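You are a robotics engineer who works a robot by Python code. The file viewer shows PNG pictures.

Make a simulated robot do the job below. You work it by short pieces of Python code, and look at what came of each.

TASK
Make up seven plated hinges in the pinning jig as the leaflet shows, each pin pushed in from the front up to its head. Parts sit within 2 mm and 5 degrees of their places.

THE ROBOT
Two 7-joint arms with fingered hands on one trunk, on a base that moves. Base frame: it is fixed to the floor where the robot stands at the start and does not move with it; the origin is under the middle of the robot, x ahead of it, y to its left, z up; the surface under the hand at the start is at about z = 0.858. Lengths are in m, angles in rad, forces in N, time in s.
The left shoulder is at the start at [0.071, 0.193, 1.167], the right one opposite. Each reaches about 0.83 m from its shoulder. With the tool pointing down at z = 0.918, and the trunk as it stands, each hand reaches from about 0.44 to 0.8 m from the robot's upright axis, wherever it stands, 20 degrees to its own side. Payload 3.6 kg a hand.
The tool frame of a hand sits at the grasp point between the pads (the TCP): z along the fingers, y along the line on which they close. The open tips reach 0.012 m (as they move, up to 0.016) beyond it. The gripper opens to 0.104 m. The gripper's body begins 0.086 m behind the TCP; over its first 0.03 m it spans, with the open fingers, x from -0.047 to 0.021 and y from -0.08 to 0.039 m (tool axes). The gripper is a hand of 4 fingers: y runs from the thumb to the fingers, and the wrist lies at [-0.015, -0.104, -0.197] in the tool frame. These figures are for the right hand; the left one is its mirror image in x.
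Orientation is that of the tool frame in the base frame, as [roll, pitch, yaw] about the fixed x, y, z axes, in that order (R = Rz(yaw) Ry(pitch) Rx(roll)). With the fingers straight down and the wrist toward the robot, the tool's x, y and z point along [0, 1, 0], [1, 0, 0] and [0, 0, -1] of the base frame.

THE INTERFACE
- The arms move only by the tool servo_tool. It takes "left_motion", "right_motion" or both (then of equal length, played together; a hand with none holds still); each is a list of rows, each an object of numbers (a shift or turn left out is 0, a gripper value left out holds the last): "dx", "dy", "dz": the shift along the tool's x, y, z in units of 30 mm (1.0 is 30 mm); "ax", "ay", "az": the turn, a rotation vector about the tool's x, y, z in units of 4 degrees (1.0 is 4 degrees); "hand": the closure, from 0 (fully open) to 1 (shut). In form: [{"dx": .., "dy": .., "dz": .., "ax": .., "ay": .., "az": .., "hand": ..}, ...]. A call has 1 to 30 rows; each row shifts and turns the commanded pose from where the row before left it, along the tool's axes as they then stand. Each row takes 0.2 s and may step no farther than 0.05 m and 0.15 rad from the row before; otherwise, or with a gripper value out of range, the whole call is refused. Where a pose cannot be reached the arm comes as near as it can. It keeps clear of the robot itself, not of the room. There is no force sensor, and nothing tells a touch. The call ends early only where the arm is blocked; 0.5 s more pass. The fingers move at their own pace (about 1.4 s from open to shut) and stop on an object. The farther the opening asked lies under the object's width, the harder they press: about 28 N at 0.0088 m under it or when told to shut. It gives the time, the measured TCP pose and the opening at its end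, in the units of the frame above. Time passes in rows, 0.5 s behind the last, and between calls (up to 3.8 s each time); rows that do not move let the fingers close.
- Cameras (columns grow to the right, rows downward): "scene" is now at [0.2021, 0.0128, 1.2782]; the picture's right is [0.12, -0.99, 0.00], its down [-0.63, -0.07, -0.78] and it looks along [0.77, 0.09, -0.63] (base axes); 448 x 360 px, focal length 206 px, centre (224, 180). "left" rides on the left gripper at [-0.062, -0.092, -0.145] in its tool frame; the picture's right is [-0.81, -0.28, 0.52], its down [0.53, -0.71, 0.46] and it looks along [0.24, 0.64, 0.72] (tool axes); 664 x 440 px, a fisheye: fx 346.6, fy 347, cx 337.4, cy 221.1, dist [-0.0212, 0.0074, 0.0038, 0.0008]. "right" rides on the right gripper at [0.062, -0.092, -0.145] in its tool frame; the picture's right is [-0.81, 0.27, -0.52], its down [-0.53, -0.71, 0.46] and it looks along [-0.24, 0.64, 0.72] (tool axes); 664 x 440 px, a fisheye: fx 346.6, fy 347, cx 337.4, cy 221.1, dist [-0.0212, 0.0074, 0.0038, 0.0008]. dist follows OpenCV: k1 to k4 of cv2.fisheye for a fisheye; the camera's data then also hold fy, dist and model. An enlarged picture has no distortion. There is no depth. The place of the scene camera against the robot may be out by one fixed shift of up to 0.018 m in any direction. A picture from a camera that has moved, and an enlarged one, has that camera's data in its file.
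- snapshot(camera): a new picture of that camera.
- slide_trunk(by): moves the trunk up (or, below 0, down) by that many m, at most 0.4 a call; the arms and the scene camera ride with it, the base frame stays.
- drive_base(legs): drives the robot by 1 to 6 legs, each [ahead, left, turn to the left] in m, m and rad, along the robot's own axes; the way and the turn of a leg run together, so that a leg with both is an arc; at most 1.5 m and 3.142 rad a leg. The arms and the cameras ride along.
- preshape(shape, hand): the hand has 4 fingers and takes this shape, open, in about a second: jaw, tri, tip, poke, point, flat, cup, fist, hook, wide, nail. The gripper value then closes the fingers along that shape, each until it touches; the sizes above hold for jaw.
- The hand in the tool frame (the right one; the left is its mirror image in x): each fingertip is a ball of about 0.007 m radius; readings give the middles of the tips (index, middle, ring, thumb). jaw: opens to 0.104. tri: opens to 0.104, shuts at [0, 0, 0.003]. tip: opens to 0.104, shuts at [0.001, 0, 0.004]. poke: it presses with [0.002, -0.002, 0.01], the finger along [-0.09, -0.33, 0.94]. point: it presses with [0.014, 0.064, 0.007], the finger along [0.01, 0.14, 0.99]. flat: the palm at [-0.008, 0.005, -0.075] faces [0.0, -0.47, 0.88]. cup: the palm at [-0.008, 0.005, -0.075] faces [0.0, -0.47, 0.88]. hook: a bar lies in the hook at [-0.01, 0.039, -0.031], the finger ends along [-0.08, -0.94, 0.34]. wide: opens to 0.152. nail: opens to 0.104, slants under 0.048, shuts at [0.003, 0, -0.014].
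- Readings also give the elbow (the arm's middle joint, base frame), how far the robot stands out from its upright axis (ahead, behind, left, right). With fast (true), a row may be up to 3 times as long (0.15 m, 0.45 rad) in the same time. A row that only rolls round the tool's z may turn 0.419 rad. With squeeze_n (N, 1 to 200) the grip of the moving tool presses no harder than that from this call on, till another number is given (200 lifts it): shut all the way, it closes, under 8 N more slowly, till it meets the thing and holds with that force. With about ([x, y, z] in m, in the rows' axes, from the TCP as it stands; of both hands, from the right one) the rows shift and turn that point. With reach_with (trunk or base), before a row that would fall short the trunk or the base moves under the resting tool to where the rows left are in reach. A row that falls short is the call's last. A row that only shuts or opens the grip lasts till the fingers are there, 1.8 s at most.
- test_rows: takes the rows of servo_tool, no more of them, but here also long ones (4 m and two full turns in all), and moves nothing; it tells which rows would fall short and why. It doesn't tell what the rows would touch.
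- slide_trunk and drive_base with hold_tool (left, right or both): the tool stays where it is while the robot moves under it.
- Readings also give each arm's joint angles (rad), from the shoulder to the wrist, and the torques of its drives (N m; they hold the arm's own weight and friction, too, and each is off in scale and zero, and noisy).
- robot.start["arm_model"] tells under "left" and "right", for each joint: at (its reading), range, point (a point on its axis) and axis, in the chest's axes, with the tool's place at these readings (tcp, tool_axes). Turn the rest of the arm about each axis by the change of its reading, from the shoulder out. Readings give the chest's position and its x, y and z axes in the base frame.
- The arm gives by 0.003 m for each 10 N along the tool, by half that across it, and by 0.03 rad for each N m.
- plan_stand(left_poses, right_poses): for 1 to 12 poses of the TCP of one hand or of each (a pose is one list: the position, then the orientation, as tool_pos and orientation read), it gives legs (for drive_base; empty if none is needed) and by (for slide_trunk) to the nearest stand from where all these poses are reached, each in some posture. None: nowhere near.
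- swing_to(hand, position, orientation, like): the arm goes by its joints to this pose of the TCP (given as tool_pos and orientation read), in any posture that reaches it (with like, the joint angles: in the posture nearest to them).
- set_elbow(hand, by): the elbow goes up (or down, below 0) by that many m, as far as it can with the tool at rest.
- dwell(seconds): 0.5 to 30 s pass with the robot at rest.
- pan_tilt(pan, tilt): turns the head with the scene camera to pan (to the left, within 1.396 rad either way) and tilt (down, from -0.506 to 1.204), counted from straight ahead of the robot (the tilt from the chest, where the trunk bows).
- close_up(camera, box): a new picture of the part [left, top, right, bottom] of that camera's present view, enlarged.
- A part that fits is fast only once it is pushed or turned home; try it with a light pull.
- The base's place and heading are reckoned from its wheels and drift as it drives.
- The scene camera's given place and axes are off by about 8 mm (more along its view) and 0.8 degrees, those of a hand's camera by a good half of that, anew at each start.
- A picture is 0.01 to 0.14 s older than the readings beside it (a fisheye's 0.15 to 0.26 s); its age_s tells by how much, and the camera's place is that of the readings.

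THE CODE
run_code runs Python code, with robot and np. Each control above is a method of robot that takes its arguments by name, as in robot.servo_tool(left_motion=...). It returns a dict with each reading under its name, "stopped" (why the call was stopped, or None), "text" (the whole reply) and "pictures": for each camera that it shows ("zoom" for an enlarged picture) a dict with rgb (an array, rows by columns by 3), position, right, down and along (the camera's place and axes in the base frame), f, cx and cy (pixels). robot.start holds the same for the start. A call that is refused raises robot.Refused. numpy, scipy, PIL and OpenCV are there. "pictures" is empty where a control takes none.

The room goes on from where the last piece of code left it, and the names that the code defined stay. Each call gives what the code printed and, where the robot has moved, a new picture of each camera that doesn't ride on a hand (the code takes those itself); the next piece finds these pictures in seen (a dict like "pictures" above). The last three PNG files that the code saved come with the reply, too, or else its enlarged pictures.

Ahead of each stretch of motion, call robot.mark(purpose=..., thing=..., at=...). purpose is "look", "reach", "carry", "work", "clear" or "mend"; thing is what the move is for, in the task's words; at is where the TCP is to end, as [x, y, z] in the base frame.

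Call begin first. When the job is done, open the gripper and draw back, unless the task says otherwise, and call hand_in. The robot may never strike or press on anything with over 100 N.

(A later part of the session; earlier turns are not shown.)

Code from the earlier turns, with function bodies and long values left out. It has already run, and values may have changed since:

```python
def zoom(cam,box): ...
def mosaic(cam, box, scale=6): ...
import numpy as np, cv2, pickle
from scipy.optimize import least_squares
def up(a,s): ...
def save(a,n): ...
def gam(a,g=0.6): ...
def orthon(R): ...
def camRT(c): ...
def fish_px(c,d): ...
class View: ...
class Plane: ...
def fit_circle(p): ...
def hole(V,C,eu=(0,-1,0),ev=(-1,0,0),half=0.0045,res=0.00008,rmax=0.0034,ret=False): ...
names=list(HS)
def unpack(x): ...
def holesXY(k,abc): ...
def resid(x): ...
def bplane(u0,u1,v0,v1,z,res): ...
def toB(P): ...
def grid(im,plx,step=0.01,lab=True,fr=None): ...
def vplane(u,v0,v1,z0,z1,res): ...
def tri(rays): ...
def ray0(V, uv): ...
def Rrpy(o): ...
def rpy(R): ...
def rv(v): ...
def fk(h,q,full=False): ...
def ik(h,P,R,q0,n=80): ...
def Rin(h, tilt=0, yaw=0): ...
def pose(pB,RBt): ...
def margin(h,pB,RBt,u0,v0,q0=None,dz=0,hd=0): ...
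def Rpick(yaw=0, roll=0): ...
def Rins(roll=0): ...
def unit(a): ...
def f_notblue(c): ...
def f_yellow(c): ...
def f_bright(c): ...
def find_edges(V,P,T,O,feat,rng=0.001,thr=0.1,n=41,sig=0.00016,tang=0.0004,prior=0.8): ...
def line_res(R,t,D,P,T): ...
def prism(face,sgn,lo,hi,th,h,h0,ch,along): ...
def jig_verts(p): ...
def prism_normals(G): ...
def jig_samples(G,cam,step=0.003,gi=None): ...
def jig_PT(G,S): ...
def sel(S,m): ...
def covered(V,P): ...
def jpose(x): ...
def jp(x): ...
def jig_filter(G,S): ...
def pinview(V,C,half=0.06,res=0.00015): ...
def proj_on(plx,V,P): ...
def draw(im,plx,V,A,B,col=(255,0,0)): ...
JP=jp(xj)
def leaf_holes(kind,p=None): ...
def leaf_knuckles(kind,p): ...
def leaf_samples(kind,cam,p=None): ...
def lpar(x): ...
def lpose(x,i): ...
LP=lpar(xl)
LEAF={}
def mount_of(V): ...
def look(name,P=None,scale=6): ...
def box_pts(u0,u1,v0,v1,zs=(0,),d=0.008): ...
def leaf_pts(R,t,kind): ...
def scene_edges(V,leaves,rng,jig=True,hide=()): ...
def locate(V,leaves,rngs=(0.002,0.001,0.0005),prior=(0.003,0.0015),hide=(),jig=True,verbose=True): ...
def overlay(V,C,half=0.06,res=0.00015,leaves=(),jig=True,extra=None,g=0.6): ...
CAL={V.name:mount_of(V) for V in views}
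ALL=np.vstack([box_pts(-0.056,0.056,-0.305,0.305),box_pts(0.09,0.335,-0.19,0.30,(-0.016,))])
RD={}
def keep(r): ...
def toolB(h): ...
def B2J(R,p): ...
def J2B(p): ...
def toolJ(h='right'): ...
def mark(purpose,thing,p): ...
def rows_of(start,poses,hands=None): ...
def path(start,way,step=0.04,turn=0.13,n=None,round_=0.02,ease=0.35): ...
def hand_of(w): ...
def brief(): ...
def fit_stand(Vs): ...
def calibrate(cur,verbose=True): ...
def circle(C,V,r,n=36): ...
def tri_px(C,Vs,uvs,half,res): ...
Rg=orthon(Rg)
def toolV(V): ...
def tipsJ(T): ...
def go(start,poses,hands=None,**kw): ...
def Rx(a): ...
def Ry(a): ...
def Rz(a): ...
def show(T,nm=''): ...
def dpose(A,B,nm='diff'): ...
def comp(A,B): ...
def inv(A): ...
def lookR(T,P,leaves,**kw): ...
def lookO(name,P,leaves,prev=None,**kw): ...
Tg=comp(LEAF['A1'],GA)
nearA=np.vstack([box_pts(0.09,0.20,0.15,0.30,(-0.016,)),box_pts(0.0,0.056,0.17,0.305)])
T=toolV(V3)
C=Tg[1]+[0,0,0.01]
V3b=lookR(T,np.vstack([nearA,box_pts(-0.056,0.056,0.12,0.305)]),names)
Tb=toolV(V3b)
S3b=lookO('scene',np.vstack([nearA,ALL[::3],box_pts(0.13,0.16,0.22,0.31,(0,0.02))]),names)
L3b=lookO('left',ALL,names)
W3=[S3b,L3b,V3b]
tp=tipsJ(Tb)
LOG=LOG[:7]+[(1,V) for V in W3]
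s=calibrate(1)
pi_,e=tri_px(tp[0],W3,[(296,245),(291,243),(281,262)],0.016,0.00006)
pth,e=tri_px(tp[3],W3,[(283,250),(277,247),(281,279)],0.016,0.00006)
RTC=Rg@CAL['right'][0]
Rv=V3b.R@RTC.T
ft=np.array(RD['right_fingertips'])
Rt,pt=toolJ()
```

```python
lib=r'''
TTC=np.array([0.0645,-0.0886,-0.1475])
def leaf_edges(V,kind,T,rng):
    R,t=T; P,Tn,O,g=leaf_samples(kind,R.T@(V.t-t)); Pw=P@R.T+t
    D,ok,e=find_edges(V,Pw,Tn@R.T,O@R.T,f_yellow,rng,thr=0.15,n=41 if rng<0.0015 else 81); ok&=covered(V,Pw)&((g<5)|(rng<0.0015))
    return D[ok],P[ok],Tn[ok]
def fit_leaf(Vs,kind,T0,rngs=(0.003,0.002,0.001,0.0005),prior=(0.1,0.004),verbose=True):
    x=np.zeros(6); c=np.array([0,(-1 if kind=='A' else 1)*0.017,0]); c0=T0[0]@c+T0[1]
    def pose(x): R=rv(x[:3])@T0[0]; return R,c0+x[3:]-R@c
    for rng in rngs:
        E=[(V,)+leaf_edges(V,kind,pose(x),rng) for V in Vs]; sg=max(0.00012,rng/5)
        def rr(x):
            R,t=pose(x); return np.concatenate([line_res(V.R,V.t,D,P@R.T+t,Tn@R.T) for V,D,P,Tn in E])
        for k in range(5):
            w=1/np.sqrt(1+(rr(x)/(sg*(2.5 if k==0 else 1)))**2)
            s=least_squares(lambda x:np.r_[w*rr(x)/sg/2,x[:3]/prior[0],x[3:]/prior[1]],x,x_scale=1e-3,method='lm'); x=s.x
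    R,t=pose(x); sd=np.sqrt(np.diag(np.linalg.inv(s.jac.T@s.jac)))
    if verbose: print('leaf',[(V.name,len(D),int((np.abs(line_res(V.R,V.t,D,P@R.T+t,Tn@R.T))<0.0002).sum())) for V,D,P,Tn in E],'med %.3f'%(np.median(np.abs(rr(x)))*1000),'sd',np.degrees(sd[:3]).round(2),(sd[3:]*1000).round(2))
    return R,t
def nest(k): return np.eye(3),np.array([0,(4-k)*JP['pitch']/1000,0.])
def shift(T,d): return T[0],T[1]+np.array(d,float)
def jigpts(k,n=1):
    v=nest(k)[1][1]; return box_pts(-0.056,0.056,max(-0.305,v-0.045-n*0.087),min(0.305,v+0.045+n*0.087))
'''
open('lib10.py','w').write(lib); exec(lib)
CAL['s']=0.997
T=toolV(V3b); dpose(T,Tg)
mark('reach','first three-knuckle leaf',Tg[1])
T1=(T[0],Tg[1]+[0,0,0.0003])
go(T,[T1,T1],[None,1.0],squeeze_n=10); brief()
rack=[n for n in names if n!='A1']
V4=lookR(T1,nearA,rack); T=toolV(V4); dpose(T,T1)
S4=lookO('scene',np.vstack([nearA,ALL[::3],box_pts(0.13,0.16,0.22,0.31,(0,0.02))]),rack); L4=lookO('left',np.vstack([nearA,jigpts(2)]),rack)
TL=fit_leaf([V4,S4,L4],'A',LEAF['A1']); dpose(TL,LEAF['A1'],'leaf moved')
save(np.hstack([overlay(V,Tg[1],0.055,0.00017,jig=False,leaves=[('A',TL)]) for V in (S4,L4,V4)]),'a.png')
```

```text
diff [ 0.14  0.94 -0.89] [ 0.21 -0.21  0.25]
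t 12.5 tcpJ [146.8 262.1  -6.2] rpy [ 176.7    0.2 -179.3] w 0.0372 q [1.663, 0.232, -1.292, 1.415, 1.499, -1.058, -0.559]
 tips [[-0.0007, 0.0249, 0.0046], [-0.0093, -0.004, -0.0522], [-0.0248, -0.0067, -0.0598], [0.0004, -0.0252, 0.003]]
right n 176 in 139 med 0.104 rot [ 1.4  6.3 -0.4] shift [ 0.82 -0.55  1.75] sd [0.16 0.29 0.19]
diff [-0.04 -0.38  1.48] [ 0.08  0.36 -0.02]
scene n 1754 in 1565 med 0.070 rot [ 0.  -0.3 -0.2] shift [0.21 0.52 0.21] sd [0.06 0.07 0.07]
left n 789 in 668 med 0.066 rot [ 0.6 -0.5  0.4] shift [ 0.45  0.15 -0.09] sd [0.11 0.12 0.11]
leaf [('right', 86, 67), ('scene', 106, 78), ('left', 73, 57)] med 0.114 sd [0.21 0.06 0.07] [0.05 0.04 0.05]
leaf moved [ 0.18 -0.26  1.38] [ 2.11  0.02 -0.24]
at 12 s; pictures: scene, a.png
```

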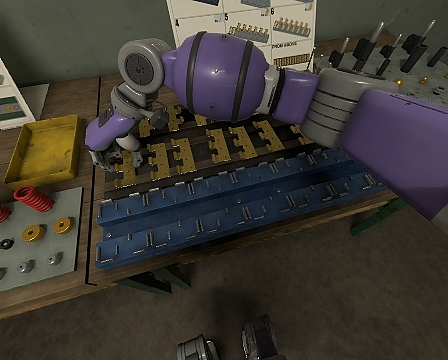

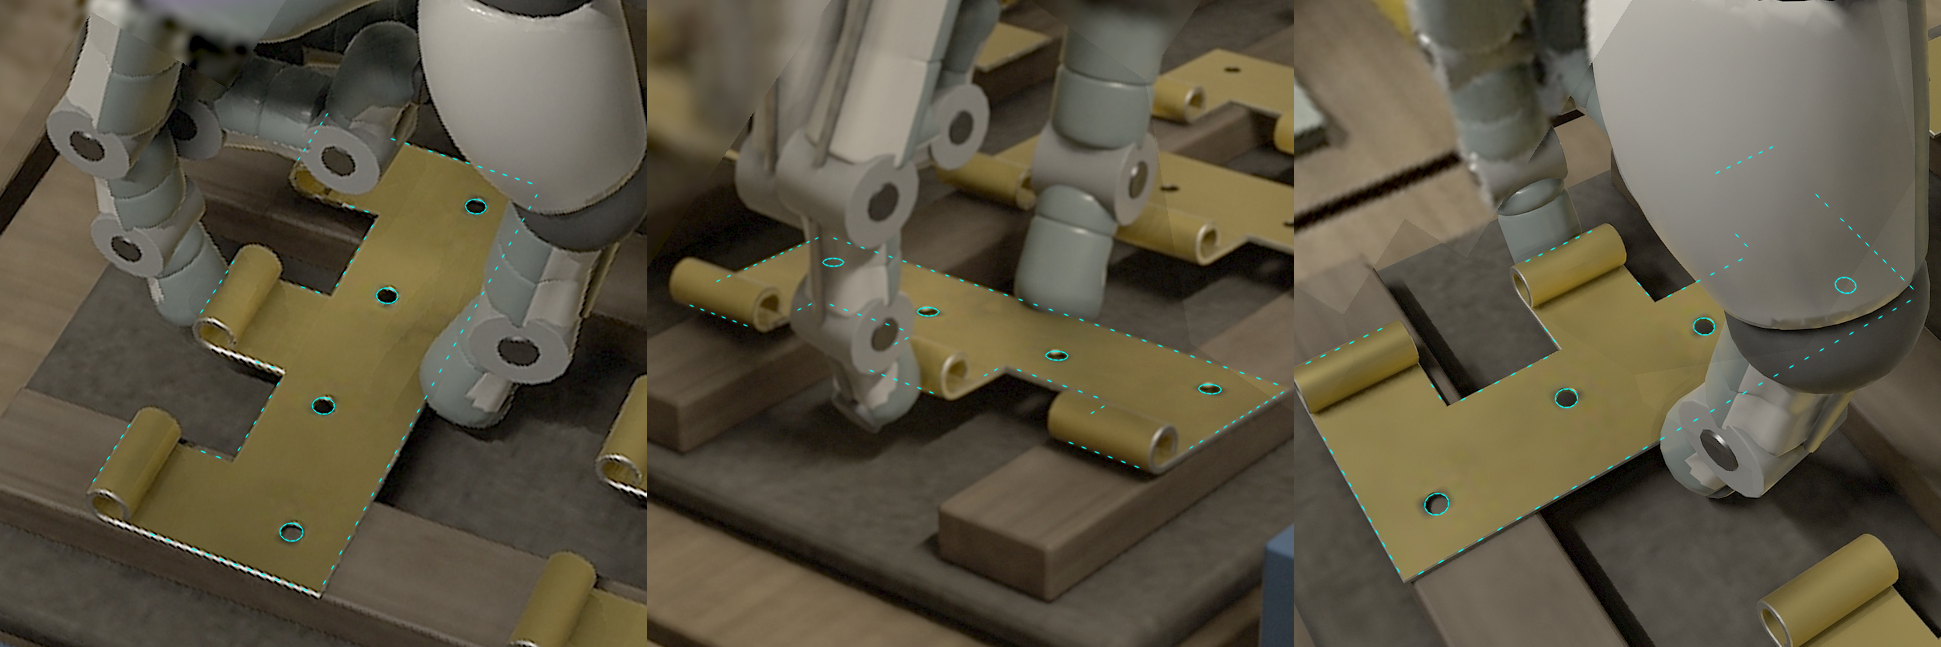

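```python
Gh=comp(inv(T),TL)
Tt=comp(shift(nest(1),[0,0,0.018]),inv(Gh)); show(Tt)
mark('carry','three-knuckle leaf to nest 1',Tt[1]-[0,0,0.018])
ps=path(T,[shift(T,[-0.003,0,0.047]),shift(Tt,[0.03,0,0.012]),Tt],step=0.03,round_=0.025,ease=0.8)
print(np.array([p for _,p in ps]))
go(T,ps+[Tt]); brief()
def meas_held(k,kind,Tt,Gh,leaves,views=('scene','left'),hide=()):
    TLp=comp(Tt,Gh); P=np.vstack([jigpts(k,1),leaf_pts(*TLp,kind)])
    V=lookR(Tt,P,leaves,hide=hide); T=toolV(V); dpose(T,Tt,'tool err')
    Vs=[V]
    for n in views: Vs.append(lookO(n,np.vstack([jigpts(k,2),leaf_pts(*TLp,kind)]),leaves,hide=hide))
    TL=fit_leaf(Vs,kind,comp(T,Gh)); dpose(TL,comp(T,Gh),'slip'); dpose(TL,nest(k),'leaf vs nest')
    return T,TL,Vs
T,TL,Vs=meas_held(1,'A',Tt,Gh,rack)
save(np.hstack([overlay(V,nest(1)[1]+[0,-0.015,0.012],0.06,0.00018,leaves=[('A',TL)]) for V in Vs]),'a.png')
```

```text
[ -0.15 245.    24.82] [ 178.83   -0.15 -179.54]
[[ 0.1457  0.2613 -0.0005]
 [ 0.1447  0.2613  0.0151]
 [ 0.1408  0.2609  0.0335]
 [ 0.1206  0.258   0.038 ]
 [ 0.094   0.2542  0.0377]
 [ 0.0674  0.2504  0.0373]
 [ 0.0427  0.2469  0.0369]
 [ 0.0222  0.2451  0.0334]
 [ 0.0075  0.245   0.0279]
 [-0.0001  0.245   0.0248]]
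t 15.2 tcpJ [ -0.  245.5  24.4] rpy [ 178.8    0.3 -179.6] w 0.0 q [1.656, 0.396, -1.374, 2.072, 1.234, -1.108, 0.023]
 tips [[0.0015, 0.0025, 0.0035], [-0.0095, -0.0033, -0.0484], [-0.0251, -0.007, -0.0574], [-0.0006, -0.0085, 0.0033]]
right n 123 in 97 med 0.076 rot [ 5.2 -6.4 -0.3] shift [-1.46 -0.55 -2.46] sd [0.37 0.65 0.4 ]
tool err [-0.5   0.19 -1.57] [ 0.3  -0.37 -0.02]
scene n 364 in 317 med 0.072 rot [ 1.   1.2 -0.1] shift [0.64 0.2  0.61] sd [0.36 0.49 0.23]
left n 349 in 299 med 0.062 rot [ 0.8 -0.9  0.2] shift [ 0.47  0.12 -0.  ] sd [0.16 0.2  0.25]
leaf [('right', 0, 0), ('scene', 4, 4), ('left', 8, 7)] med 0.042 sd [0.45 1.87 1.12] [0.84 0.77 1.28]
slip [ 0.3  -1.72  2.04] [ 0.28  2.04 -1.81]
leaf vs nest [-0.16 -1.49 18.56] [ 0.58  1.67 -1.84]
at 18 s; pictures: scene
```

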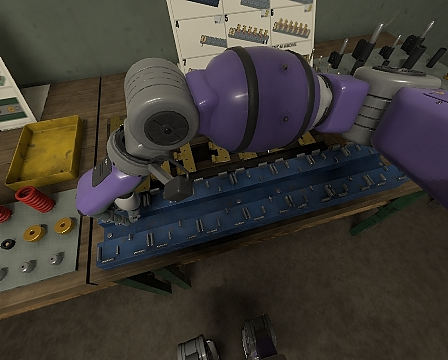

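```python
Vl=lookO('left',ALL,[n for n in rack]); Vr=look('right'); 
save(np.hstack([gam(Vl.base['rgb']),gam(Vr.base['rgb'])]),'a.png')
save(overlay(Vl,[0.08,0.24,-0.01],(0.16,0.09),0.0002,jig=False,leaves=[('A',LEAF['A1'])]),'b.png')
```

```text
left n 1188 in 995 med 0.081 rot [ 0.7 -1.4  0.3] shift [ 0.39 -0.05 -0.32] sd [0.08 0.08 0.08]
at 18 s; pictures: a.png, b.png
```

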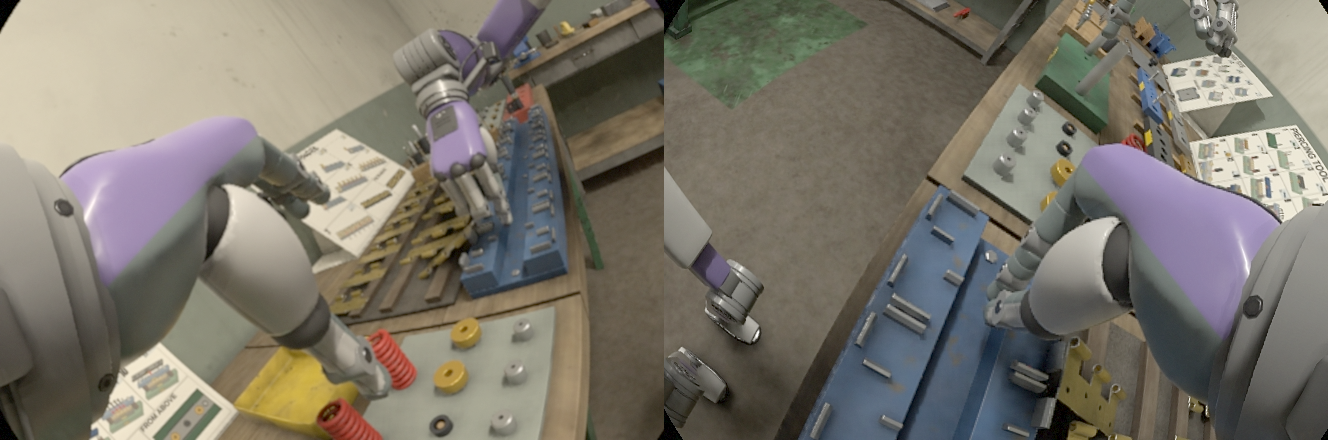

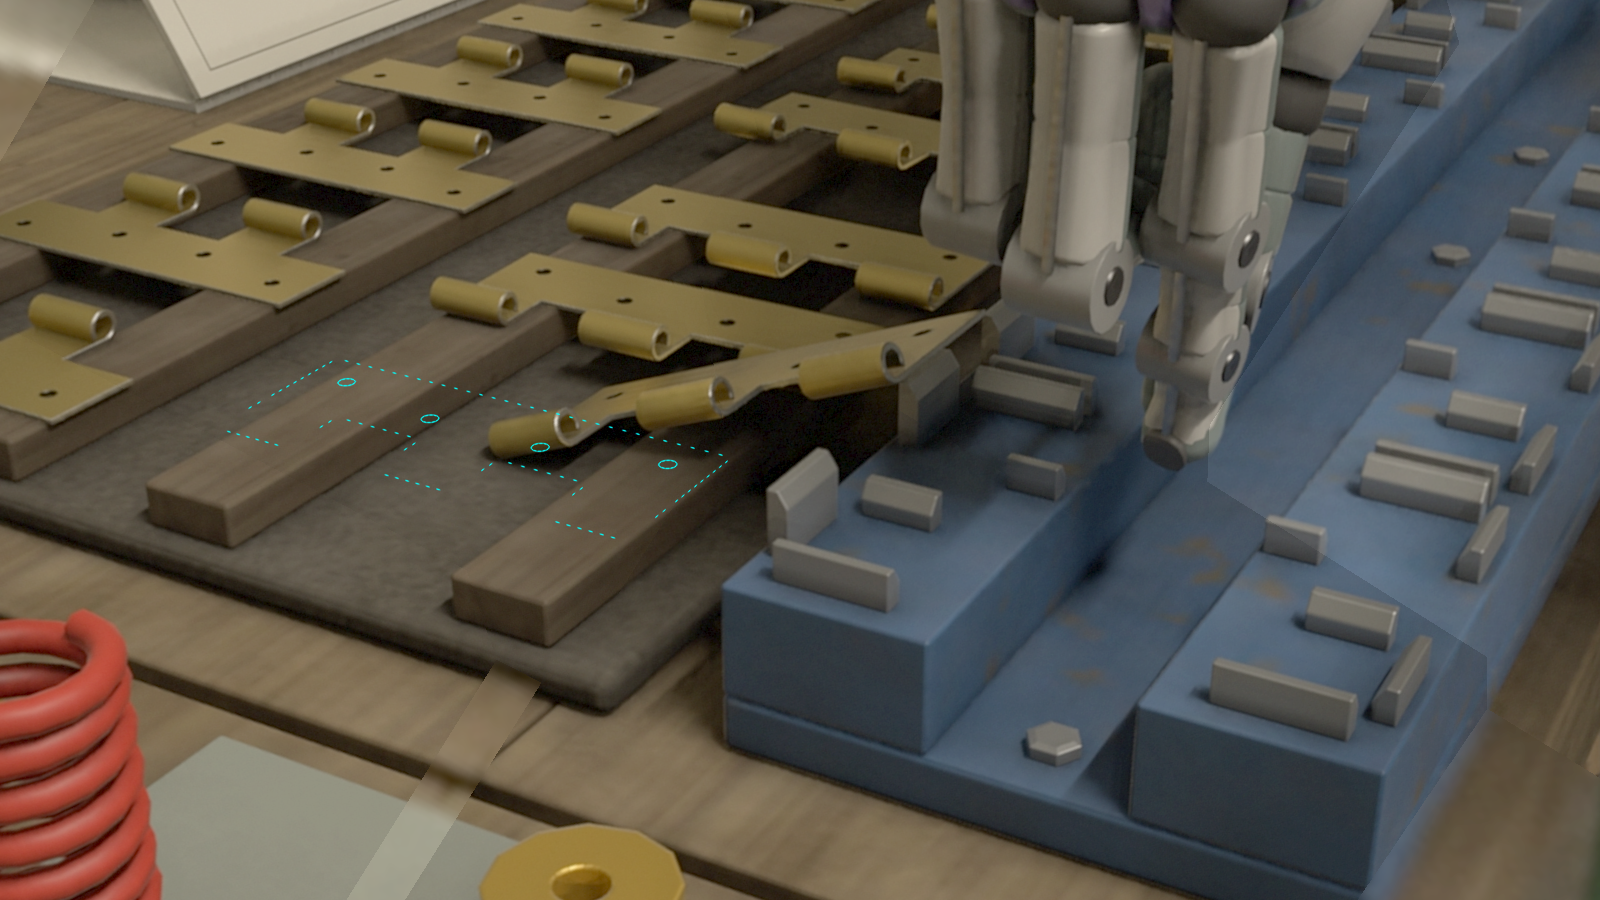

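```python
TL4=comp(toolV(V4),Gh); T4=toolV(V4)
ft=np.array([[-0.0007, 0.0249, 0.0046],[0.0004, -0.0252, 0.003]])@T4[0].T+T4[1]
print('tips in leaf frame',((ft-TL4[1])@TL4[0]*1000).round(1))
save(np.vstack([np.hstack([overlay(V,c+[0,0,0.005],0.02,0.00007,jig=False,extra=circle(c,V,r)) for V in (S4,L4,V4)]) for c,r in zip(ft,(0.0068,0.0075))]),'a.png')
Vl.cover(robot,box_pts(0.04,0.17,0.2,0.3,(-0.025,0,0.02)))
Vr=lookR(T,np.vstack([jigpts(1),box_pts(0.04,0.17,0.2,0.3,(-0.025,0,0.02))]),rack)
save(np.hstack([overlay(V,[0.1,0.25,-0.005],0.07,0.00016,jig=True) for V in (Vl,Vr)]),'b.png')
```

```text
tips in leaf frame [[  0.3   8.4   2.7]
 [ -0.4 -41.7   3.3]]
right n 204 in 176 med 0.072 rot [-6.7  1.6 -1.3] shift [0.19 1.15 0.46] sd [0.13 0.36 0.21]
at 18 s; pictures: a.png, b.png
```

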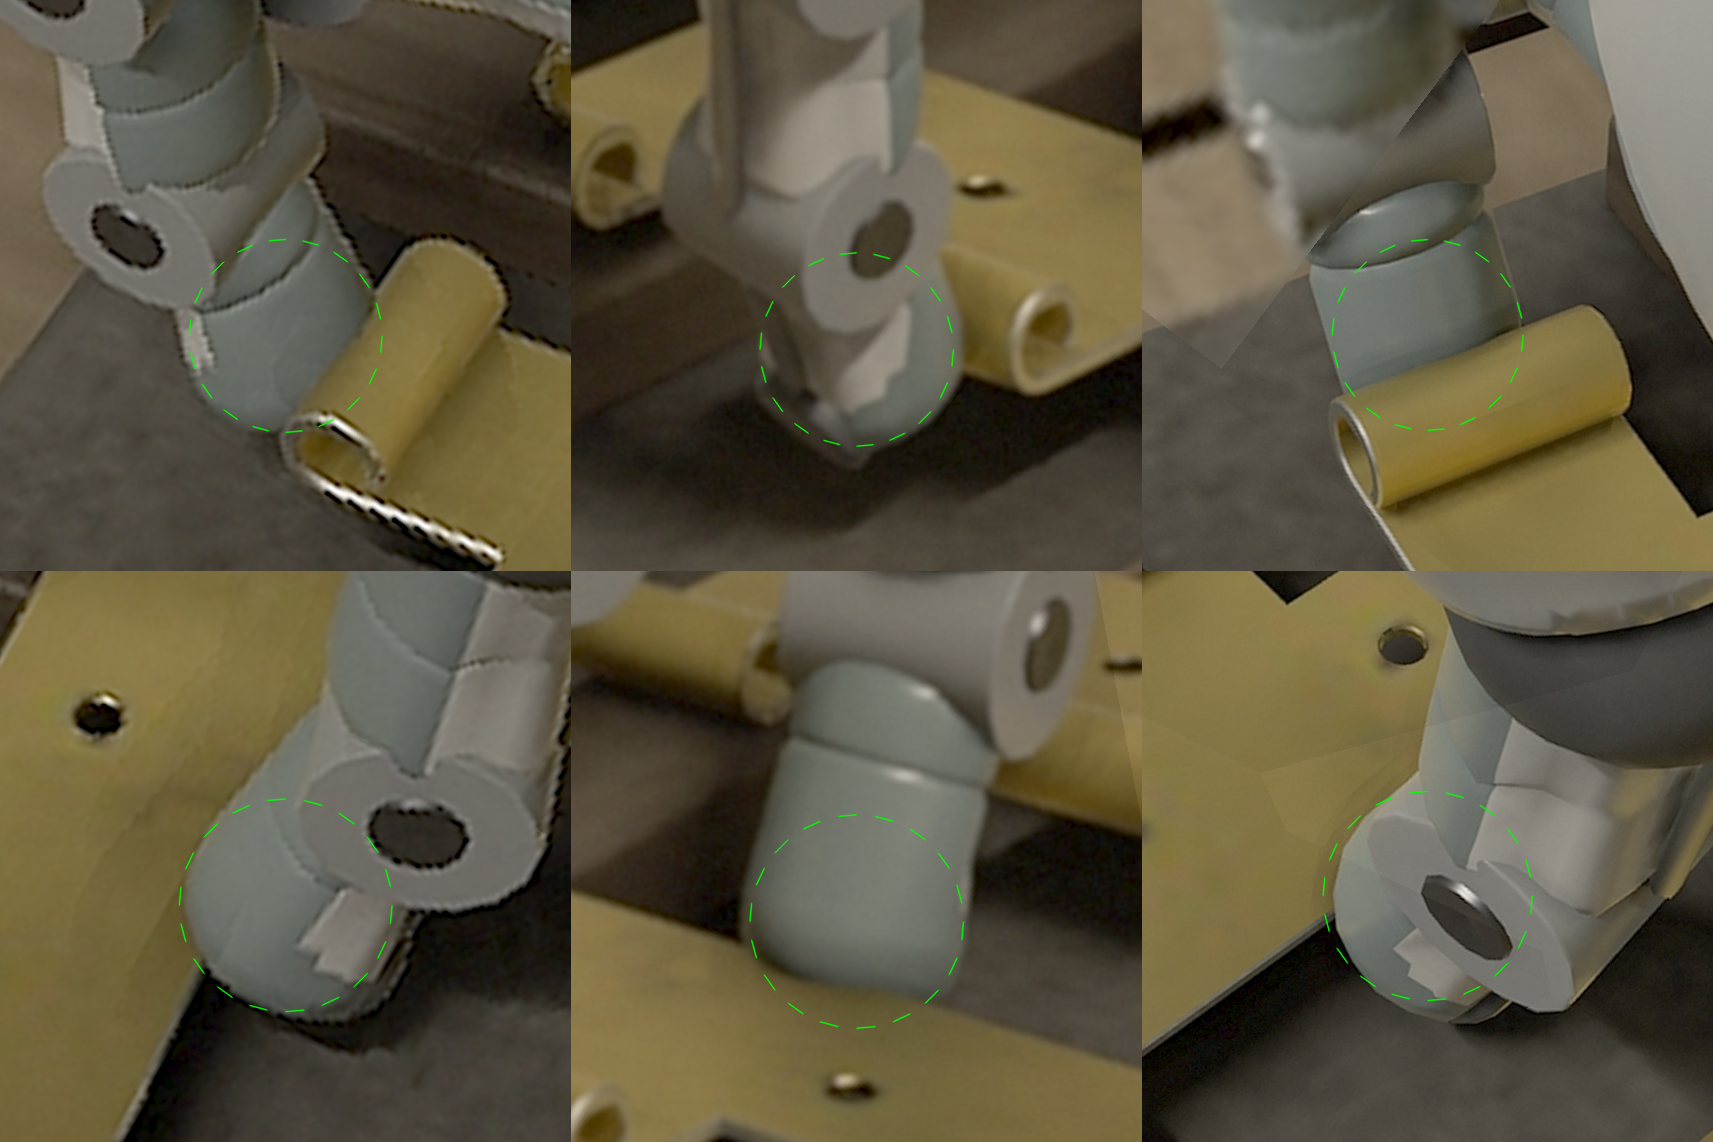

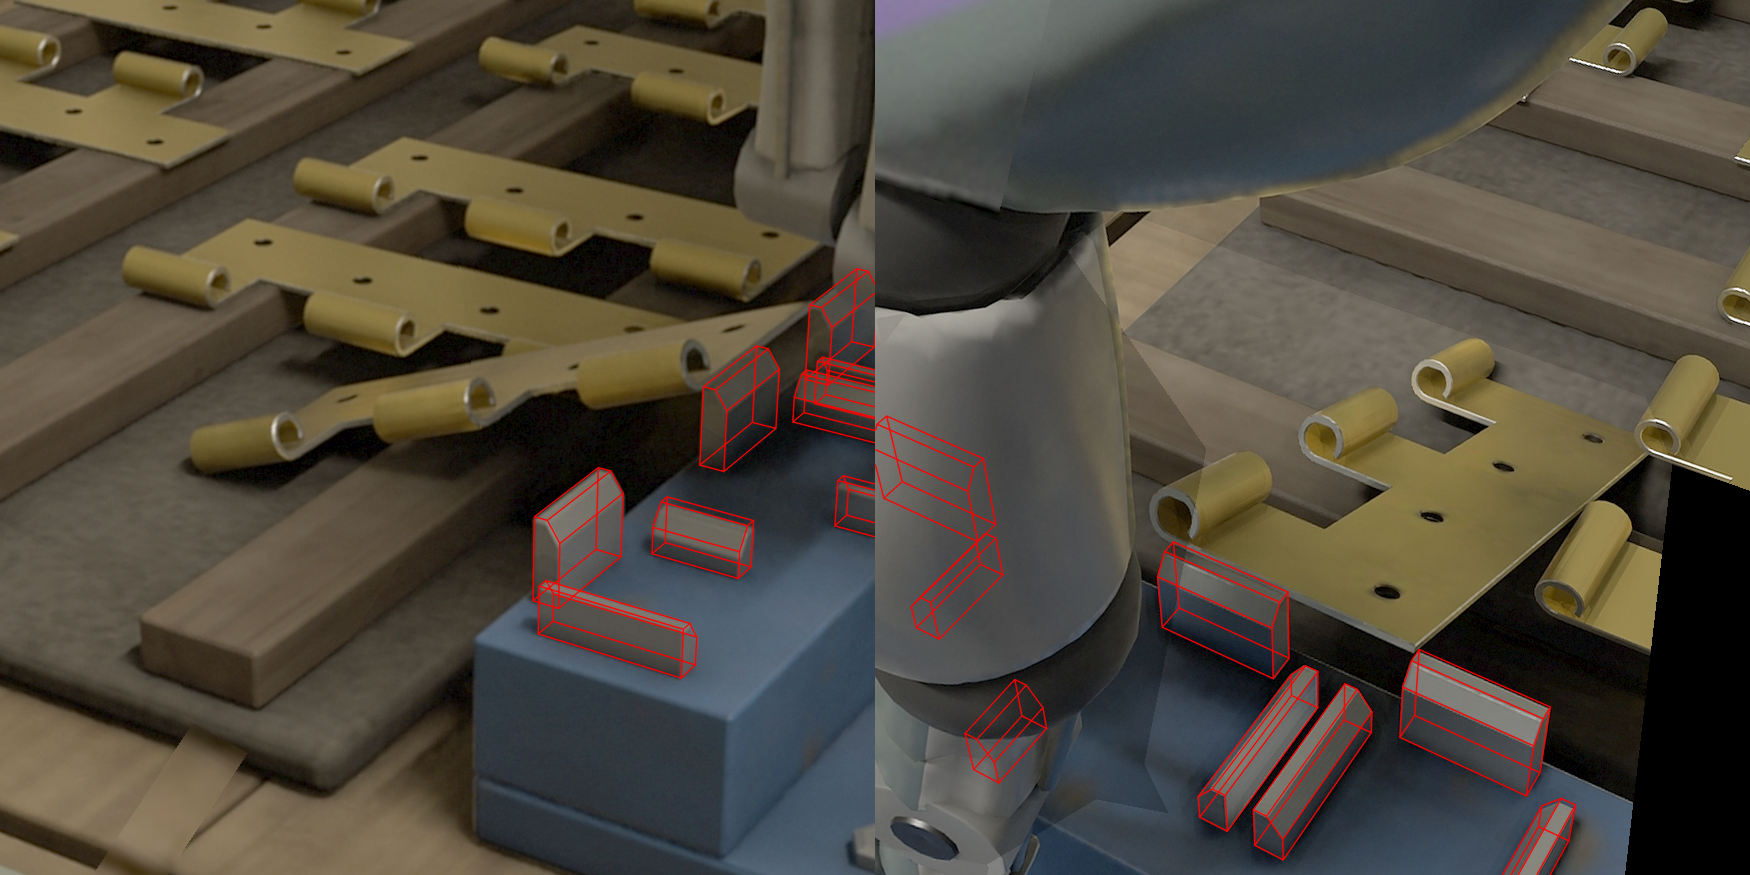

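```python
def pnp(obs,T0):
    def f(x):
        R=rv(x[:3])@T0[0];t=T0[1]+x[3:]
        return np.concatenate([np.cross(R@P+t-V.t,unit(Q-V.t)) for V,Q,P in obs])*1000
    s=least_squares(f,np.zeros(6),x_scale=1e-2); print('pnp',np.abs(s.fun).max().round(2)); return rv(s.x[:3])@T0[0],T0[1]+s.x[3:]
C=np.array([0.1,0.25,-0.005]); pr_=pinview(Vr,C,0.07,0.00016); pl2=pinview(Vl,C,0.07,0.00016)
H=leaf_holes('A'); K=np.array([[a,0,LP['R']] for a,b in leaf_knuckles('A',LP)])/1000
obs=[(Vr,pr_.at((x-875,y))[0],P) for (x,y),P in zip([(1592,437),(1503,466),(1431,516),(1386,592),(1177,516),(1323,438),(1435,380)],np.vstack([H,K]))]
obs+=[(Vl,pl2.at(uv)[0],P) for uv,P in zip([(695,358),(480,400),(287,434)],K)]
T0=pnp(obs,(Ry(22),np.array([0.1,0.25,-0.005])))
TF=fit_leaf([Vr,Vl],'A',T0,(0.001,0.0005)); show(TF)
cor=np.array([[e*LP['L'],v,0] for e in(-1,1) for v in (3.8,-LP['W'])]+[[0,-LP['W'],0],[0,3.8,3.8]])/1000
print(((cor@TF[0].T+TF[1])*1000).round(1))
print(fit_leaf([Vr,Vl],'A',LEAF['A2'],(0.002,0.001,0.0005))[1],LEAF['A2'][1])
save(overlay(Vl,toolV(Vr)[1]+[0,0,0.015],0.035,0.00007,jig=False),'a.png')
```

```text
pnp 0.45
leaf [('right', 130, 104), ('left', 55, 41)] med 0.070 sd [0.15 0.04 0.11] [0.12 0.07 0.1 ]
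 [101.97 245.41  -6.35] [ 0.06 22.73 -0.73]
[[ 55.  249.8  13.3]
 [ 54.5 208.8  13.3]
 [149.  248.6 -26. ]
 [148.5 207.5 -26.1]
 [101.5 208.2  -6.4]
 [103.5 249.2  -2.8]]
leaf [('right', 37, 37), ('left', 90, 70)] med 0.078 sd [0.18 0.07 0.09] [0.1  0.05 0.05]
[ 0.1454  0.2046 -0.0164] [ 0.1456  0.205  -0.0163]
at 18 s; pictures: a.png
```

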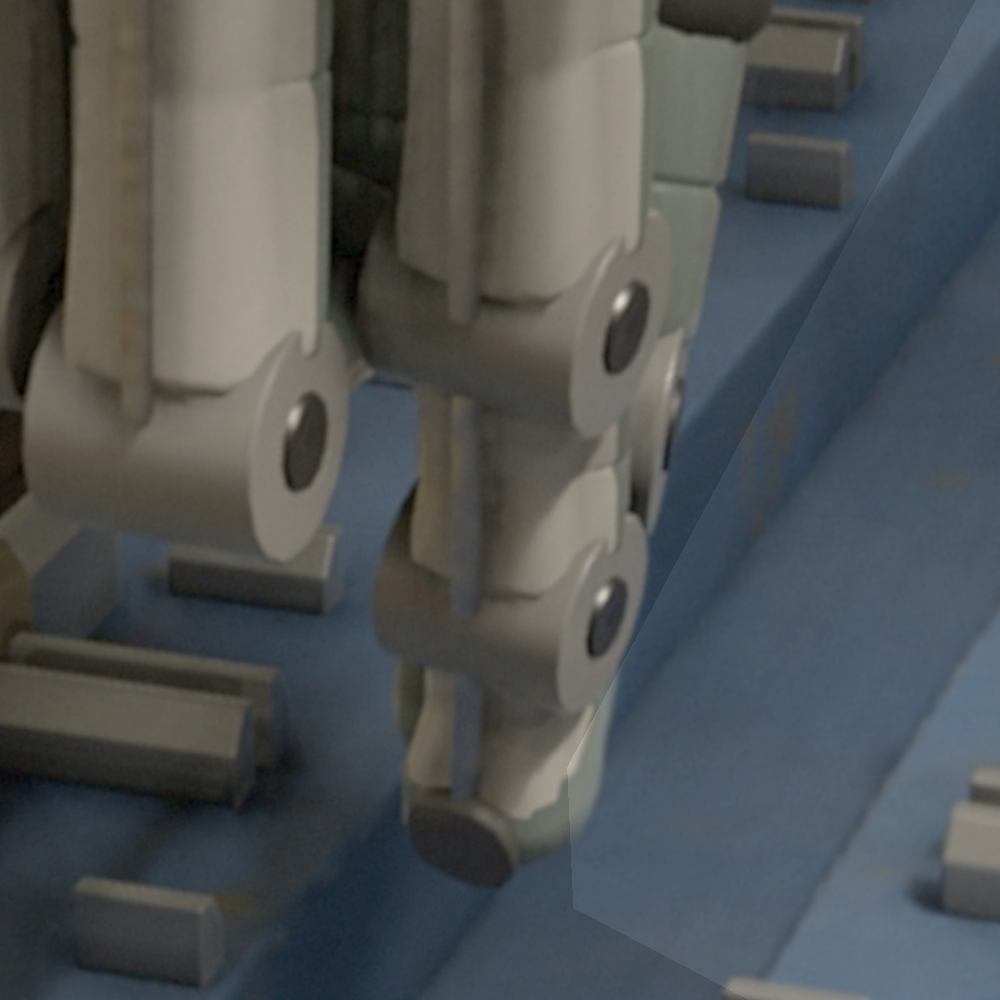

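```python
lib=r'''
def hold(ps,n=2): return list(ps)+[ps[-1]]*n
def ramp(a,b,n,m=None):
    m=m or n; return [hand_of(a+(b-a)*min(1,(i+1)/m)) for i in range(n)]
def rackpts(n,dv=0.09):
    u,v=LEAF[n][1][:2]; return box_pts(u-0.06,u+0.06,v-dv,v+dv,(-0.016,))
def tipview(Vs,T,half=0.016,res=0.00006):
    tp=tipsJ(T)
    return np.vstack([np.hstack([overlay(V,c,half,res,jig=False,extra=circle(c,V,r)) for V in Vs]) for c,r in zip(tp[[0,3]],(0.0068,0.0075))])
'''
open('lib11.py','w').write(lib); exec(lib)
LEAF['A1']=TF; LEAF['A2']=(LEAF['A2'][0],np.array([0.1455,0.2048,-0.0163]))
T=toolV(Vr)
GA=(Rx(5.5)@Rin('right'),np.array([0,-(LP['W']-LP['R'])/2000-0.0008,0.0052]))
Tg=comp(LEAF['A3'],GA); Th=shift(Tg,[0,0,0.018]); show(Tg)
mark('reach','three-knuckle leaf',Tg[1])
ps=hold(path(T,[shift(T,[0.02,-0.01,0.02]),shift(Th,[-0.03,0.02,0.03]),Th],step=0.035,round_=0.03,ease=0.8))
go(T,ps,ramp(0,0.044,len(ps),5)); brief()
P=np.vstack([rackpts('A3',0.11),box_pts(0,0.056,0.05,0.26),box_pts(-0.01,0.01,-0.04,0.04,(-0.01,0.01))+Th[1]])
V=lookR(Th,P,names); T=toolV(V); dpose(T,Th); dpose(T,toolJ(),'vs reading'); LOG.append((1,V))
S=lookO('scene',np.vstack([P,ALL[::3]]),names); L=lookO('left',np.vstack([P,ALL[::3]]),names)
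print(tipsJ(T)); save(tipview((S,L,V),T),'a.png')
```

```text
[145.47 131.02 -11.05] [174.5    0.   179.99]
t 20.7 tcpJ [147.9 131.4   9.5] rpy [ 174.7   -0.3 -179.4] w 0.0441 q [1.611, 0.59, -1.203, 1.614, 1.679, -1.108, -0.738]
 tips [[0.0002, 0.0291, 0.0041], [-0.009, -0.0043, -0.047], [-0.0249, -0.0068, -0.055], [0.0009, -0.0304, 0.003]]
right n 436 in 347 med 0.090 rot [-2.   7.2 10.1] shift [ 3.35 -0.7   0.89] sd [0.12 0.11 0.16]
diff [ 1.31 -0.33  0.23] [-0.11  0.41  0.58]
vs reading [-1.14 -0.75 -2.29] [0.09 0.09 0.01]
scene n 2294 in 2011 med 0.074 rot [ 0.  -0.1 -0.1] shift [0.27 0.53 0.26] sd [0.05 0.05 0.06]
left n 1349 in 1159 med 0.075 rot [ 0.7 -1.   0.3] shift [ 0.5  -0.08 -0.28] sd [0.08 0.08 0.07]
[[0.1463 0.16   0.0058]
 [0.1562 0.1221 0.0535]
 [0.1722 0.119  0.0611]
 [0.1461 0.1007 0.0013]]
at 21 s; pictures: scene, a.png
```

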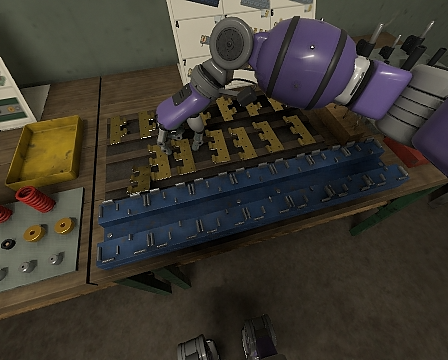

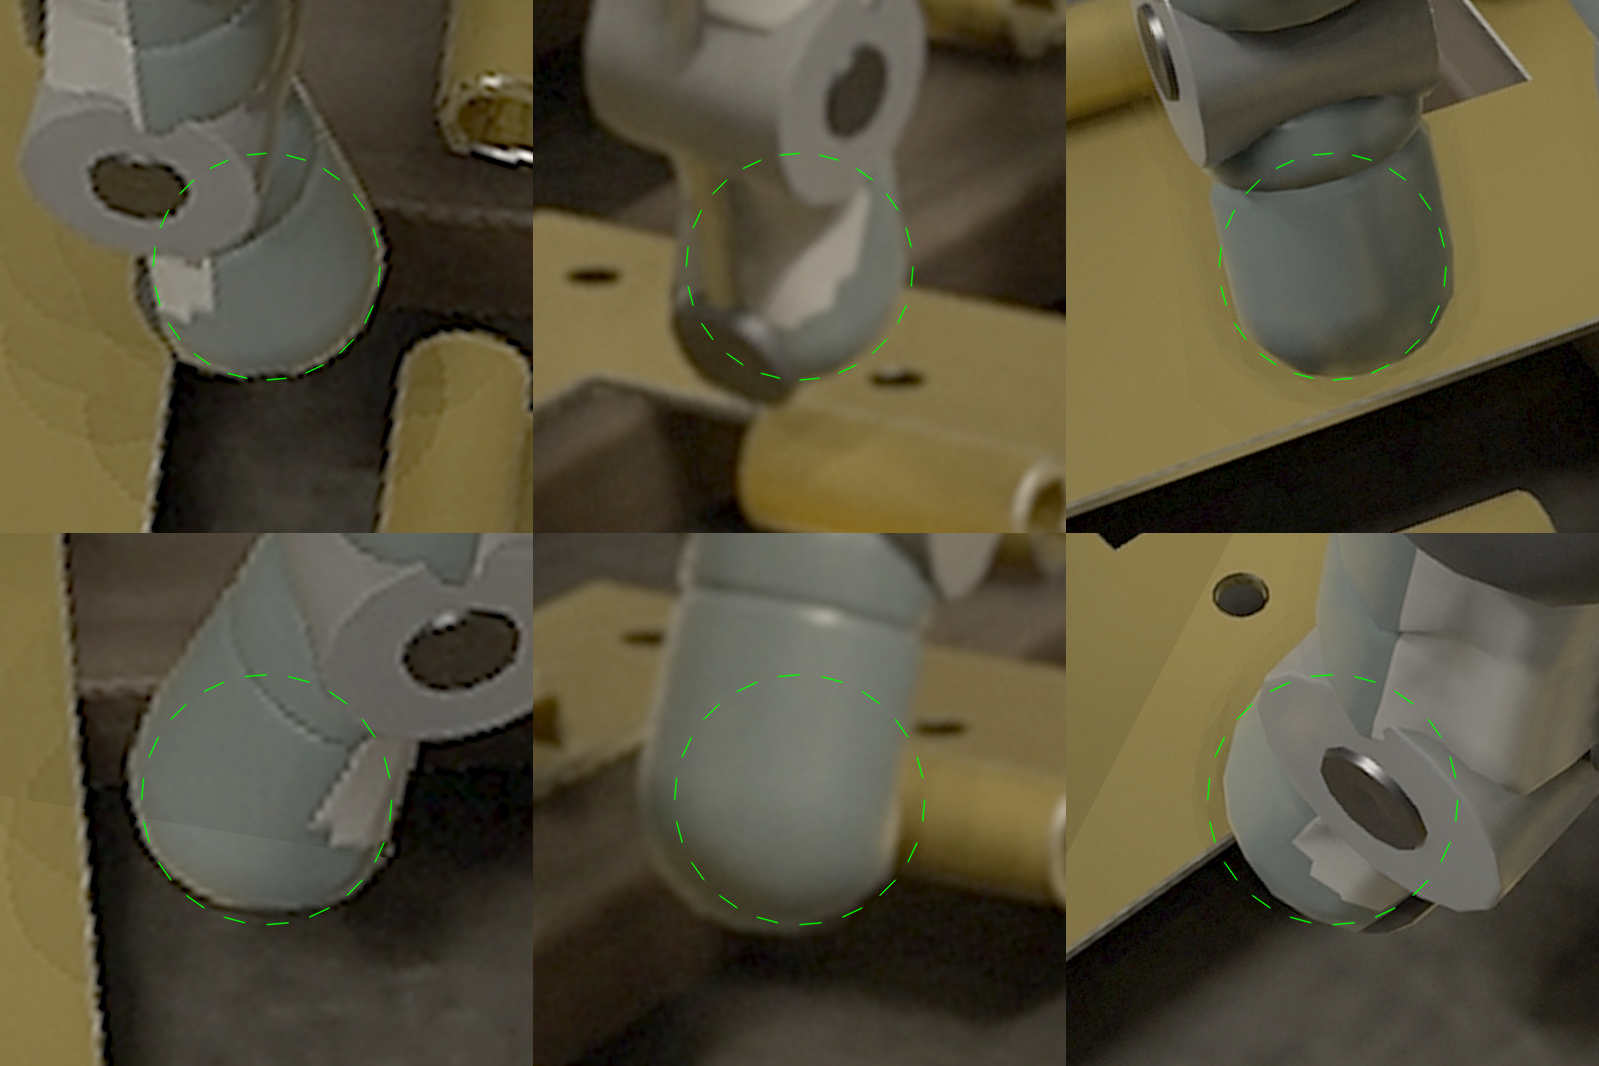

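```python
Tg=(T[0],T[1]+[-0.0013,-0.0006,-0.0182])
go(T,hold(path(T,[(T[0],T[1]+[-0.0013,-0.0006,-0.006]),Tg],n=4,round_=0.003,ease=0.7))); brief()
P=np.vstack([rackpts('A3',0.11),box_pts(0,0.056,0.05,0.26),box_pts(-0.01,0.01,-0.04,0.04,(-0.01,0.01))+Tg[1]])
oth=[n for n in names if n not in('A3',)]
V=lookR(Tg,P,oth); T=toolV(V); dpose(T,Tg)
S=lookO('scene',np.vstack([P,ALL[::3]]),oth)
for n in ('A3','A2'): dpose(fit_leaf([V,S],'A',LEAF[n],(0.002,0.001,0.0005)),LEAF[n],n)
print(tipsJ(T)-LEAF['A3'][1]); save(tipview((S,V),T),'a.png')
```

```text
t 22.0 tcpJ [146.2 131.4 -10. ] rpy [ 174.9   -0.1 -179.5] w 0.0441 q [1.578, 0.588, -1.21, 1.602, 1.662, -1.086, -0.764]
 tips [[0.0002, 0.0291, 0.0041], [-0.009, -0.0043, -0.047], [-0.0249, -0.0068, -0.055], [0.0009, -0.0304, 0.003]]
right n 310 in 242 med 0.116 rot [-3.4 -2.4 -0.5] shift [-0.31  0.46  0.27] sd [0.18 0.14 0.23]
diff [ 0.07 -0.04  0.07] [-0.19 -0.13 -0.03]
scene n 2048 in 1780 med 0.077 rot [-0.  -0.1 -0.1] shift [0.28 0.57 0.27] sd [0.05 0.05 0.06]
leaf [('right', 91, 84), ('scene', 122, 119)] med 0.067 sd [0.23 0.09 0.06] [0.05 0.03 0.07]
A3 [-0.2   0.09  0.33] [ 0.16  0.02 -0.04]
leaf [('right', 72, 71), ('scene', 106, 103)] med 0.066 sd [0.2  0.09 0.07] [0.05 0.04 0.07]
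A2 [-0.39 -0.4   0.32] [-0.17  0.02  0.65]
[[-0.0004  0.0109  0.0038]
 [ 0.0094 -0.0269  0.0517]
 [ 0.0254 -0.03    0.0593]
 [-0.0006 -0.0485 -0.0004]]
at 22 s; pictures: scene, a.png
```

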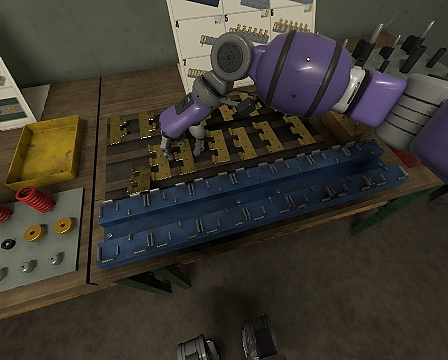

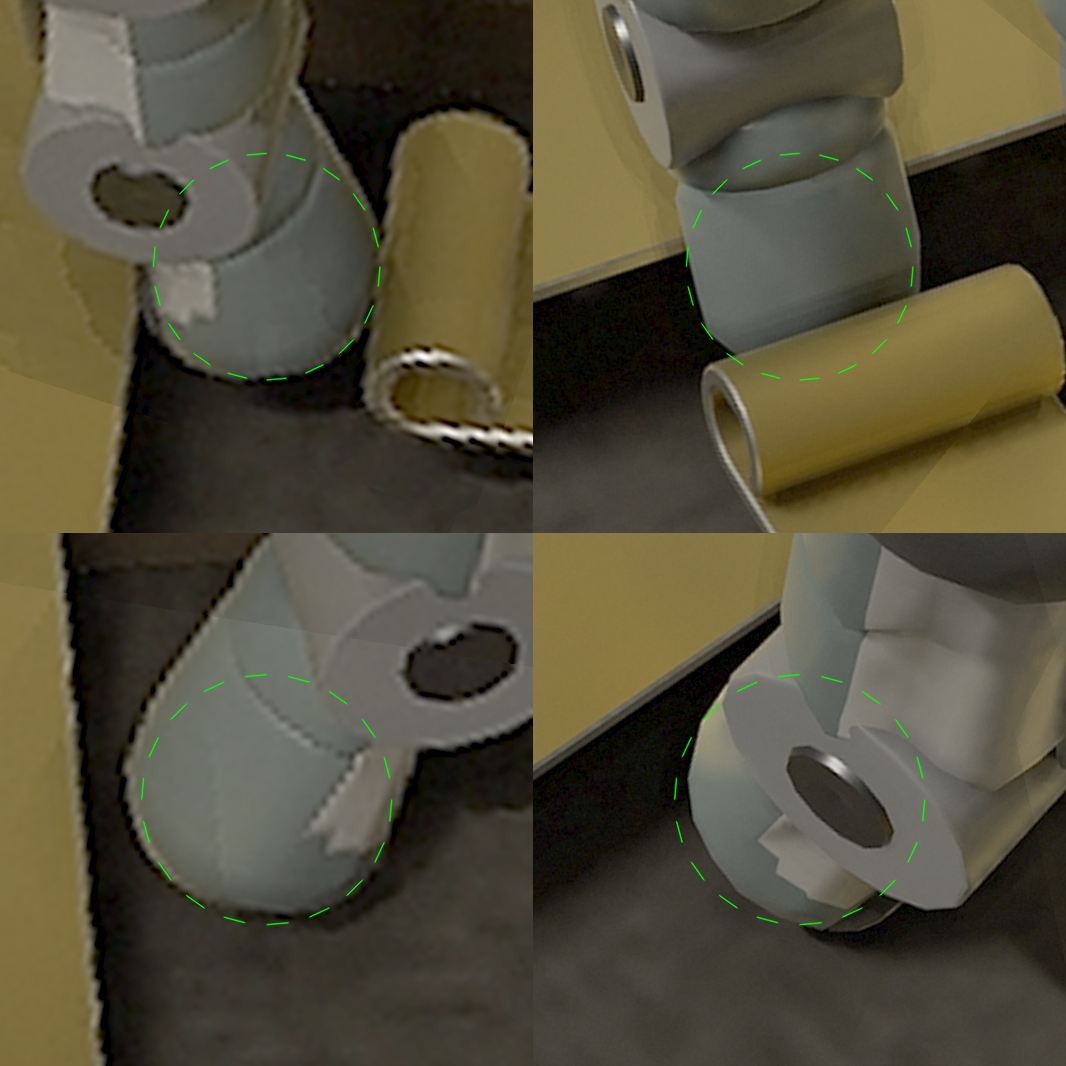

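```python
LEAF['A2']=(Rz(0.72),np.array([0.1453,0.2043,-0.01625]))
go(T,[T],[1.0],squeeze_n=5); brief()
mark('carry','three-knuckle leaf to nest 1',nest(1)[1]+[0,-0.017,0.006])
T1=shift(T,[0,0,0.006])
go(T,hold(path(T,[T1],n=2))); brief()
rack=[n for n in names if n!='A3']
V=lookR(T1,P,rack); T=toolV(V); dpose(T,T1)
S=lookO('scene',np.vstack([P,ALL[::3]]),rack); L=lookO('left',np.vstack([P,ALL[::3]]),rack)
TL=fit_leaf([V,S,L],'A',shift(LEAF['A3'],[0,-0.0015,0.006]),(0.004,0.003,0.002,0.001,0.0005)); dpose(TL,LEAF['A3'])
Gh=comp(inv(T),TL); print('tips in leaf',((tipsJ(T)[[0,3]]-TL[1])@TL[0]*1000).round(1))
save(np.hstack([overlay(X,T[1],0.055,0.00017,jig=False,leaves=[('A',TL)]) for X in (S,L,V)]),'a.png')
```

```text
t 23.1 tcpJ [146.1 131.3 -10.1] rpy [ 174.9   -0.1 -179.5] w 0.0368 q [1.578, 0.588, -1.21, 1.602, 1.662, -1.086, -0.764]
 tips [[-0.0002, 0.0265, 0.0043], [-0.0088, -0.0044, -0.0521], [-0.0248, -0.0068, -0.0596], [-0.0004, -0.0256, 0.0028]]
t 24.1 tcpJ [145.4 131.4  -3.9] rpy [ 174.9   -0.1 -179.5] w 0.0366 q [1.599, 0.593, -1.225, 1.609, 1.676, -1.08, -0.754]
 tips [[-0.0002, 0.0265, 0.0043], [-0.0098, -0.0028, -0.0566], [-0.0259, -0.0054, -0.0637], [-0.0004, -0.0256, 0.0028]]
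right n 303 in 245 med 0.082 rot [ 2.9  2.2 -0.6] shift [0.29 0.29 0.05] sd [0.17 0.13 0.21]
diff [0.05 0.65 0.21] [ 0.17  0.13 -0.04]
scene n 2120 in 1865 med 0.076 rot [-0.1 -0.1 -0.1] shift [0.32 0.6  0.2 ] sd [0.05 0.05 0.06]
left n 1213 in 1047 med 0.076 rot [ 0.7 -1.6  0.1] shift [ 0.3  -0.12 -0.12] sd [0.08 0.08 0.08]
leaf [('right', 91, 86), ('scene', 91, 62), ('left', 81, 63)] med 0.095 sd [0.15 0.05 0.06] [0.05 0.03 0.05]
diff [-0.36 -0.77  6.55] [ 0.55 -0.89  0.4 ]
tips in leaf [[  0.6   9.8   3.1]
 [  0.8 -42.3   0.2]]
at 24 s; pictures: scene, a.png
```

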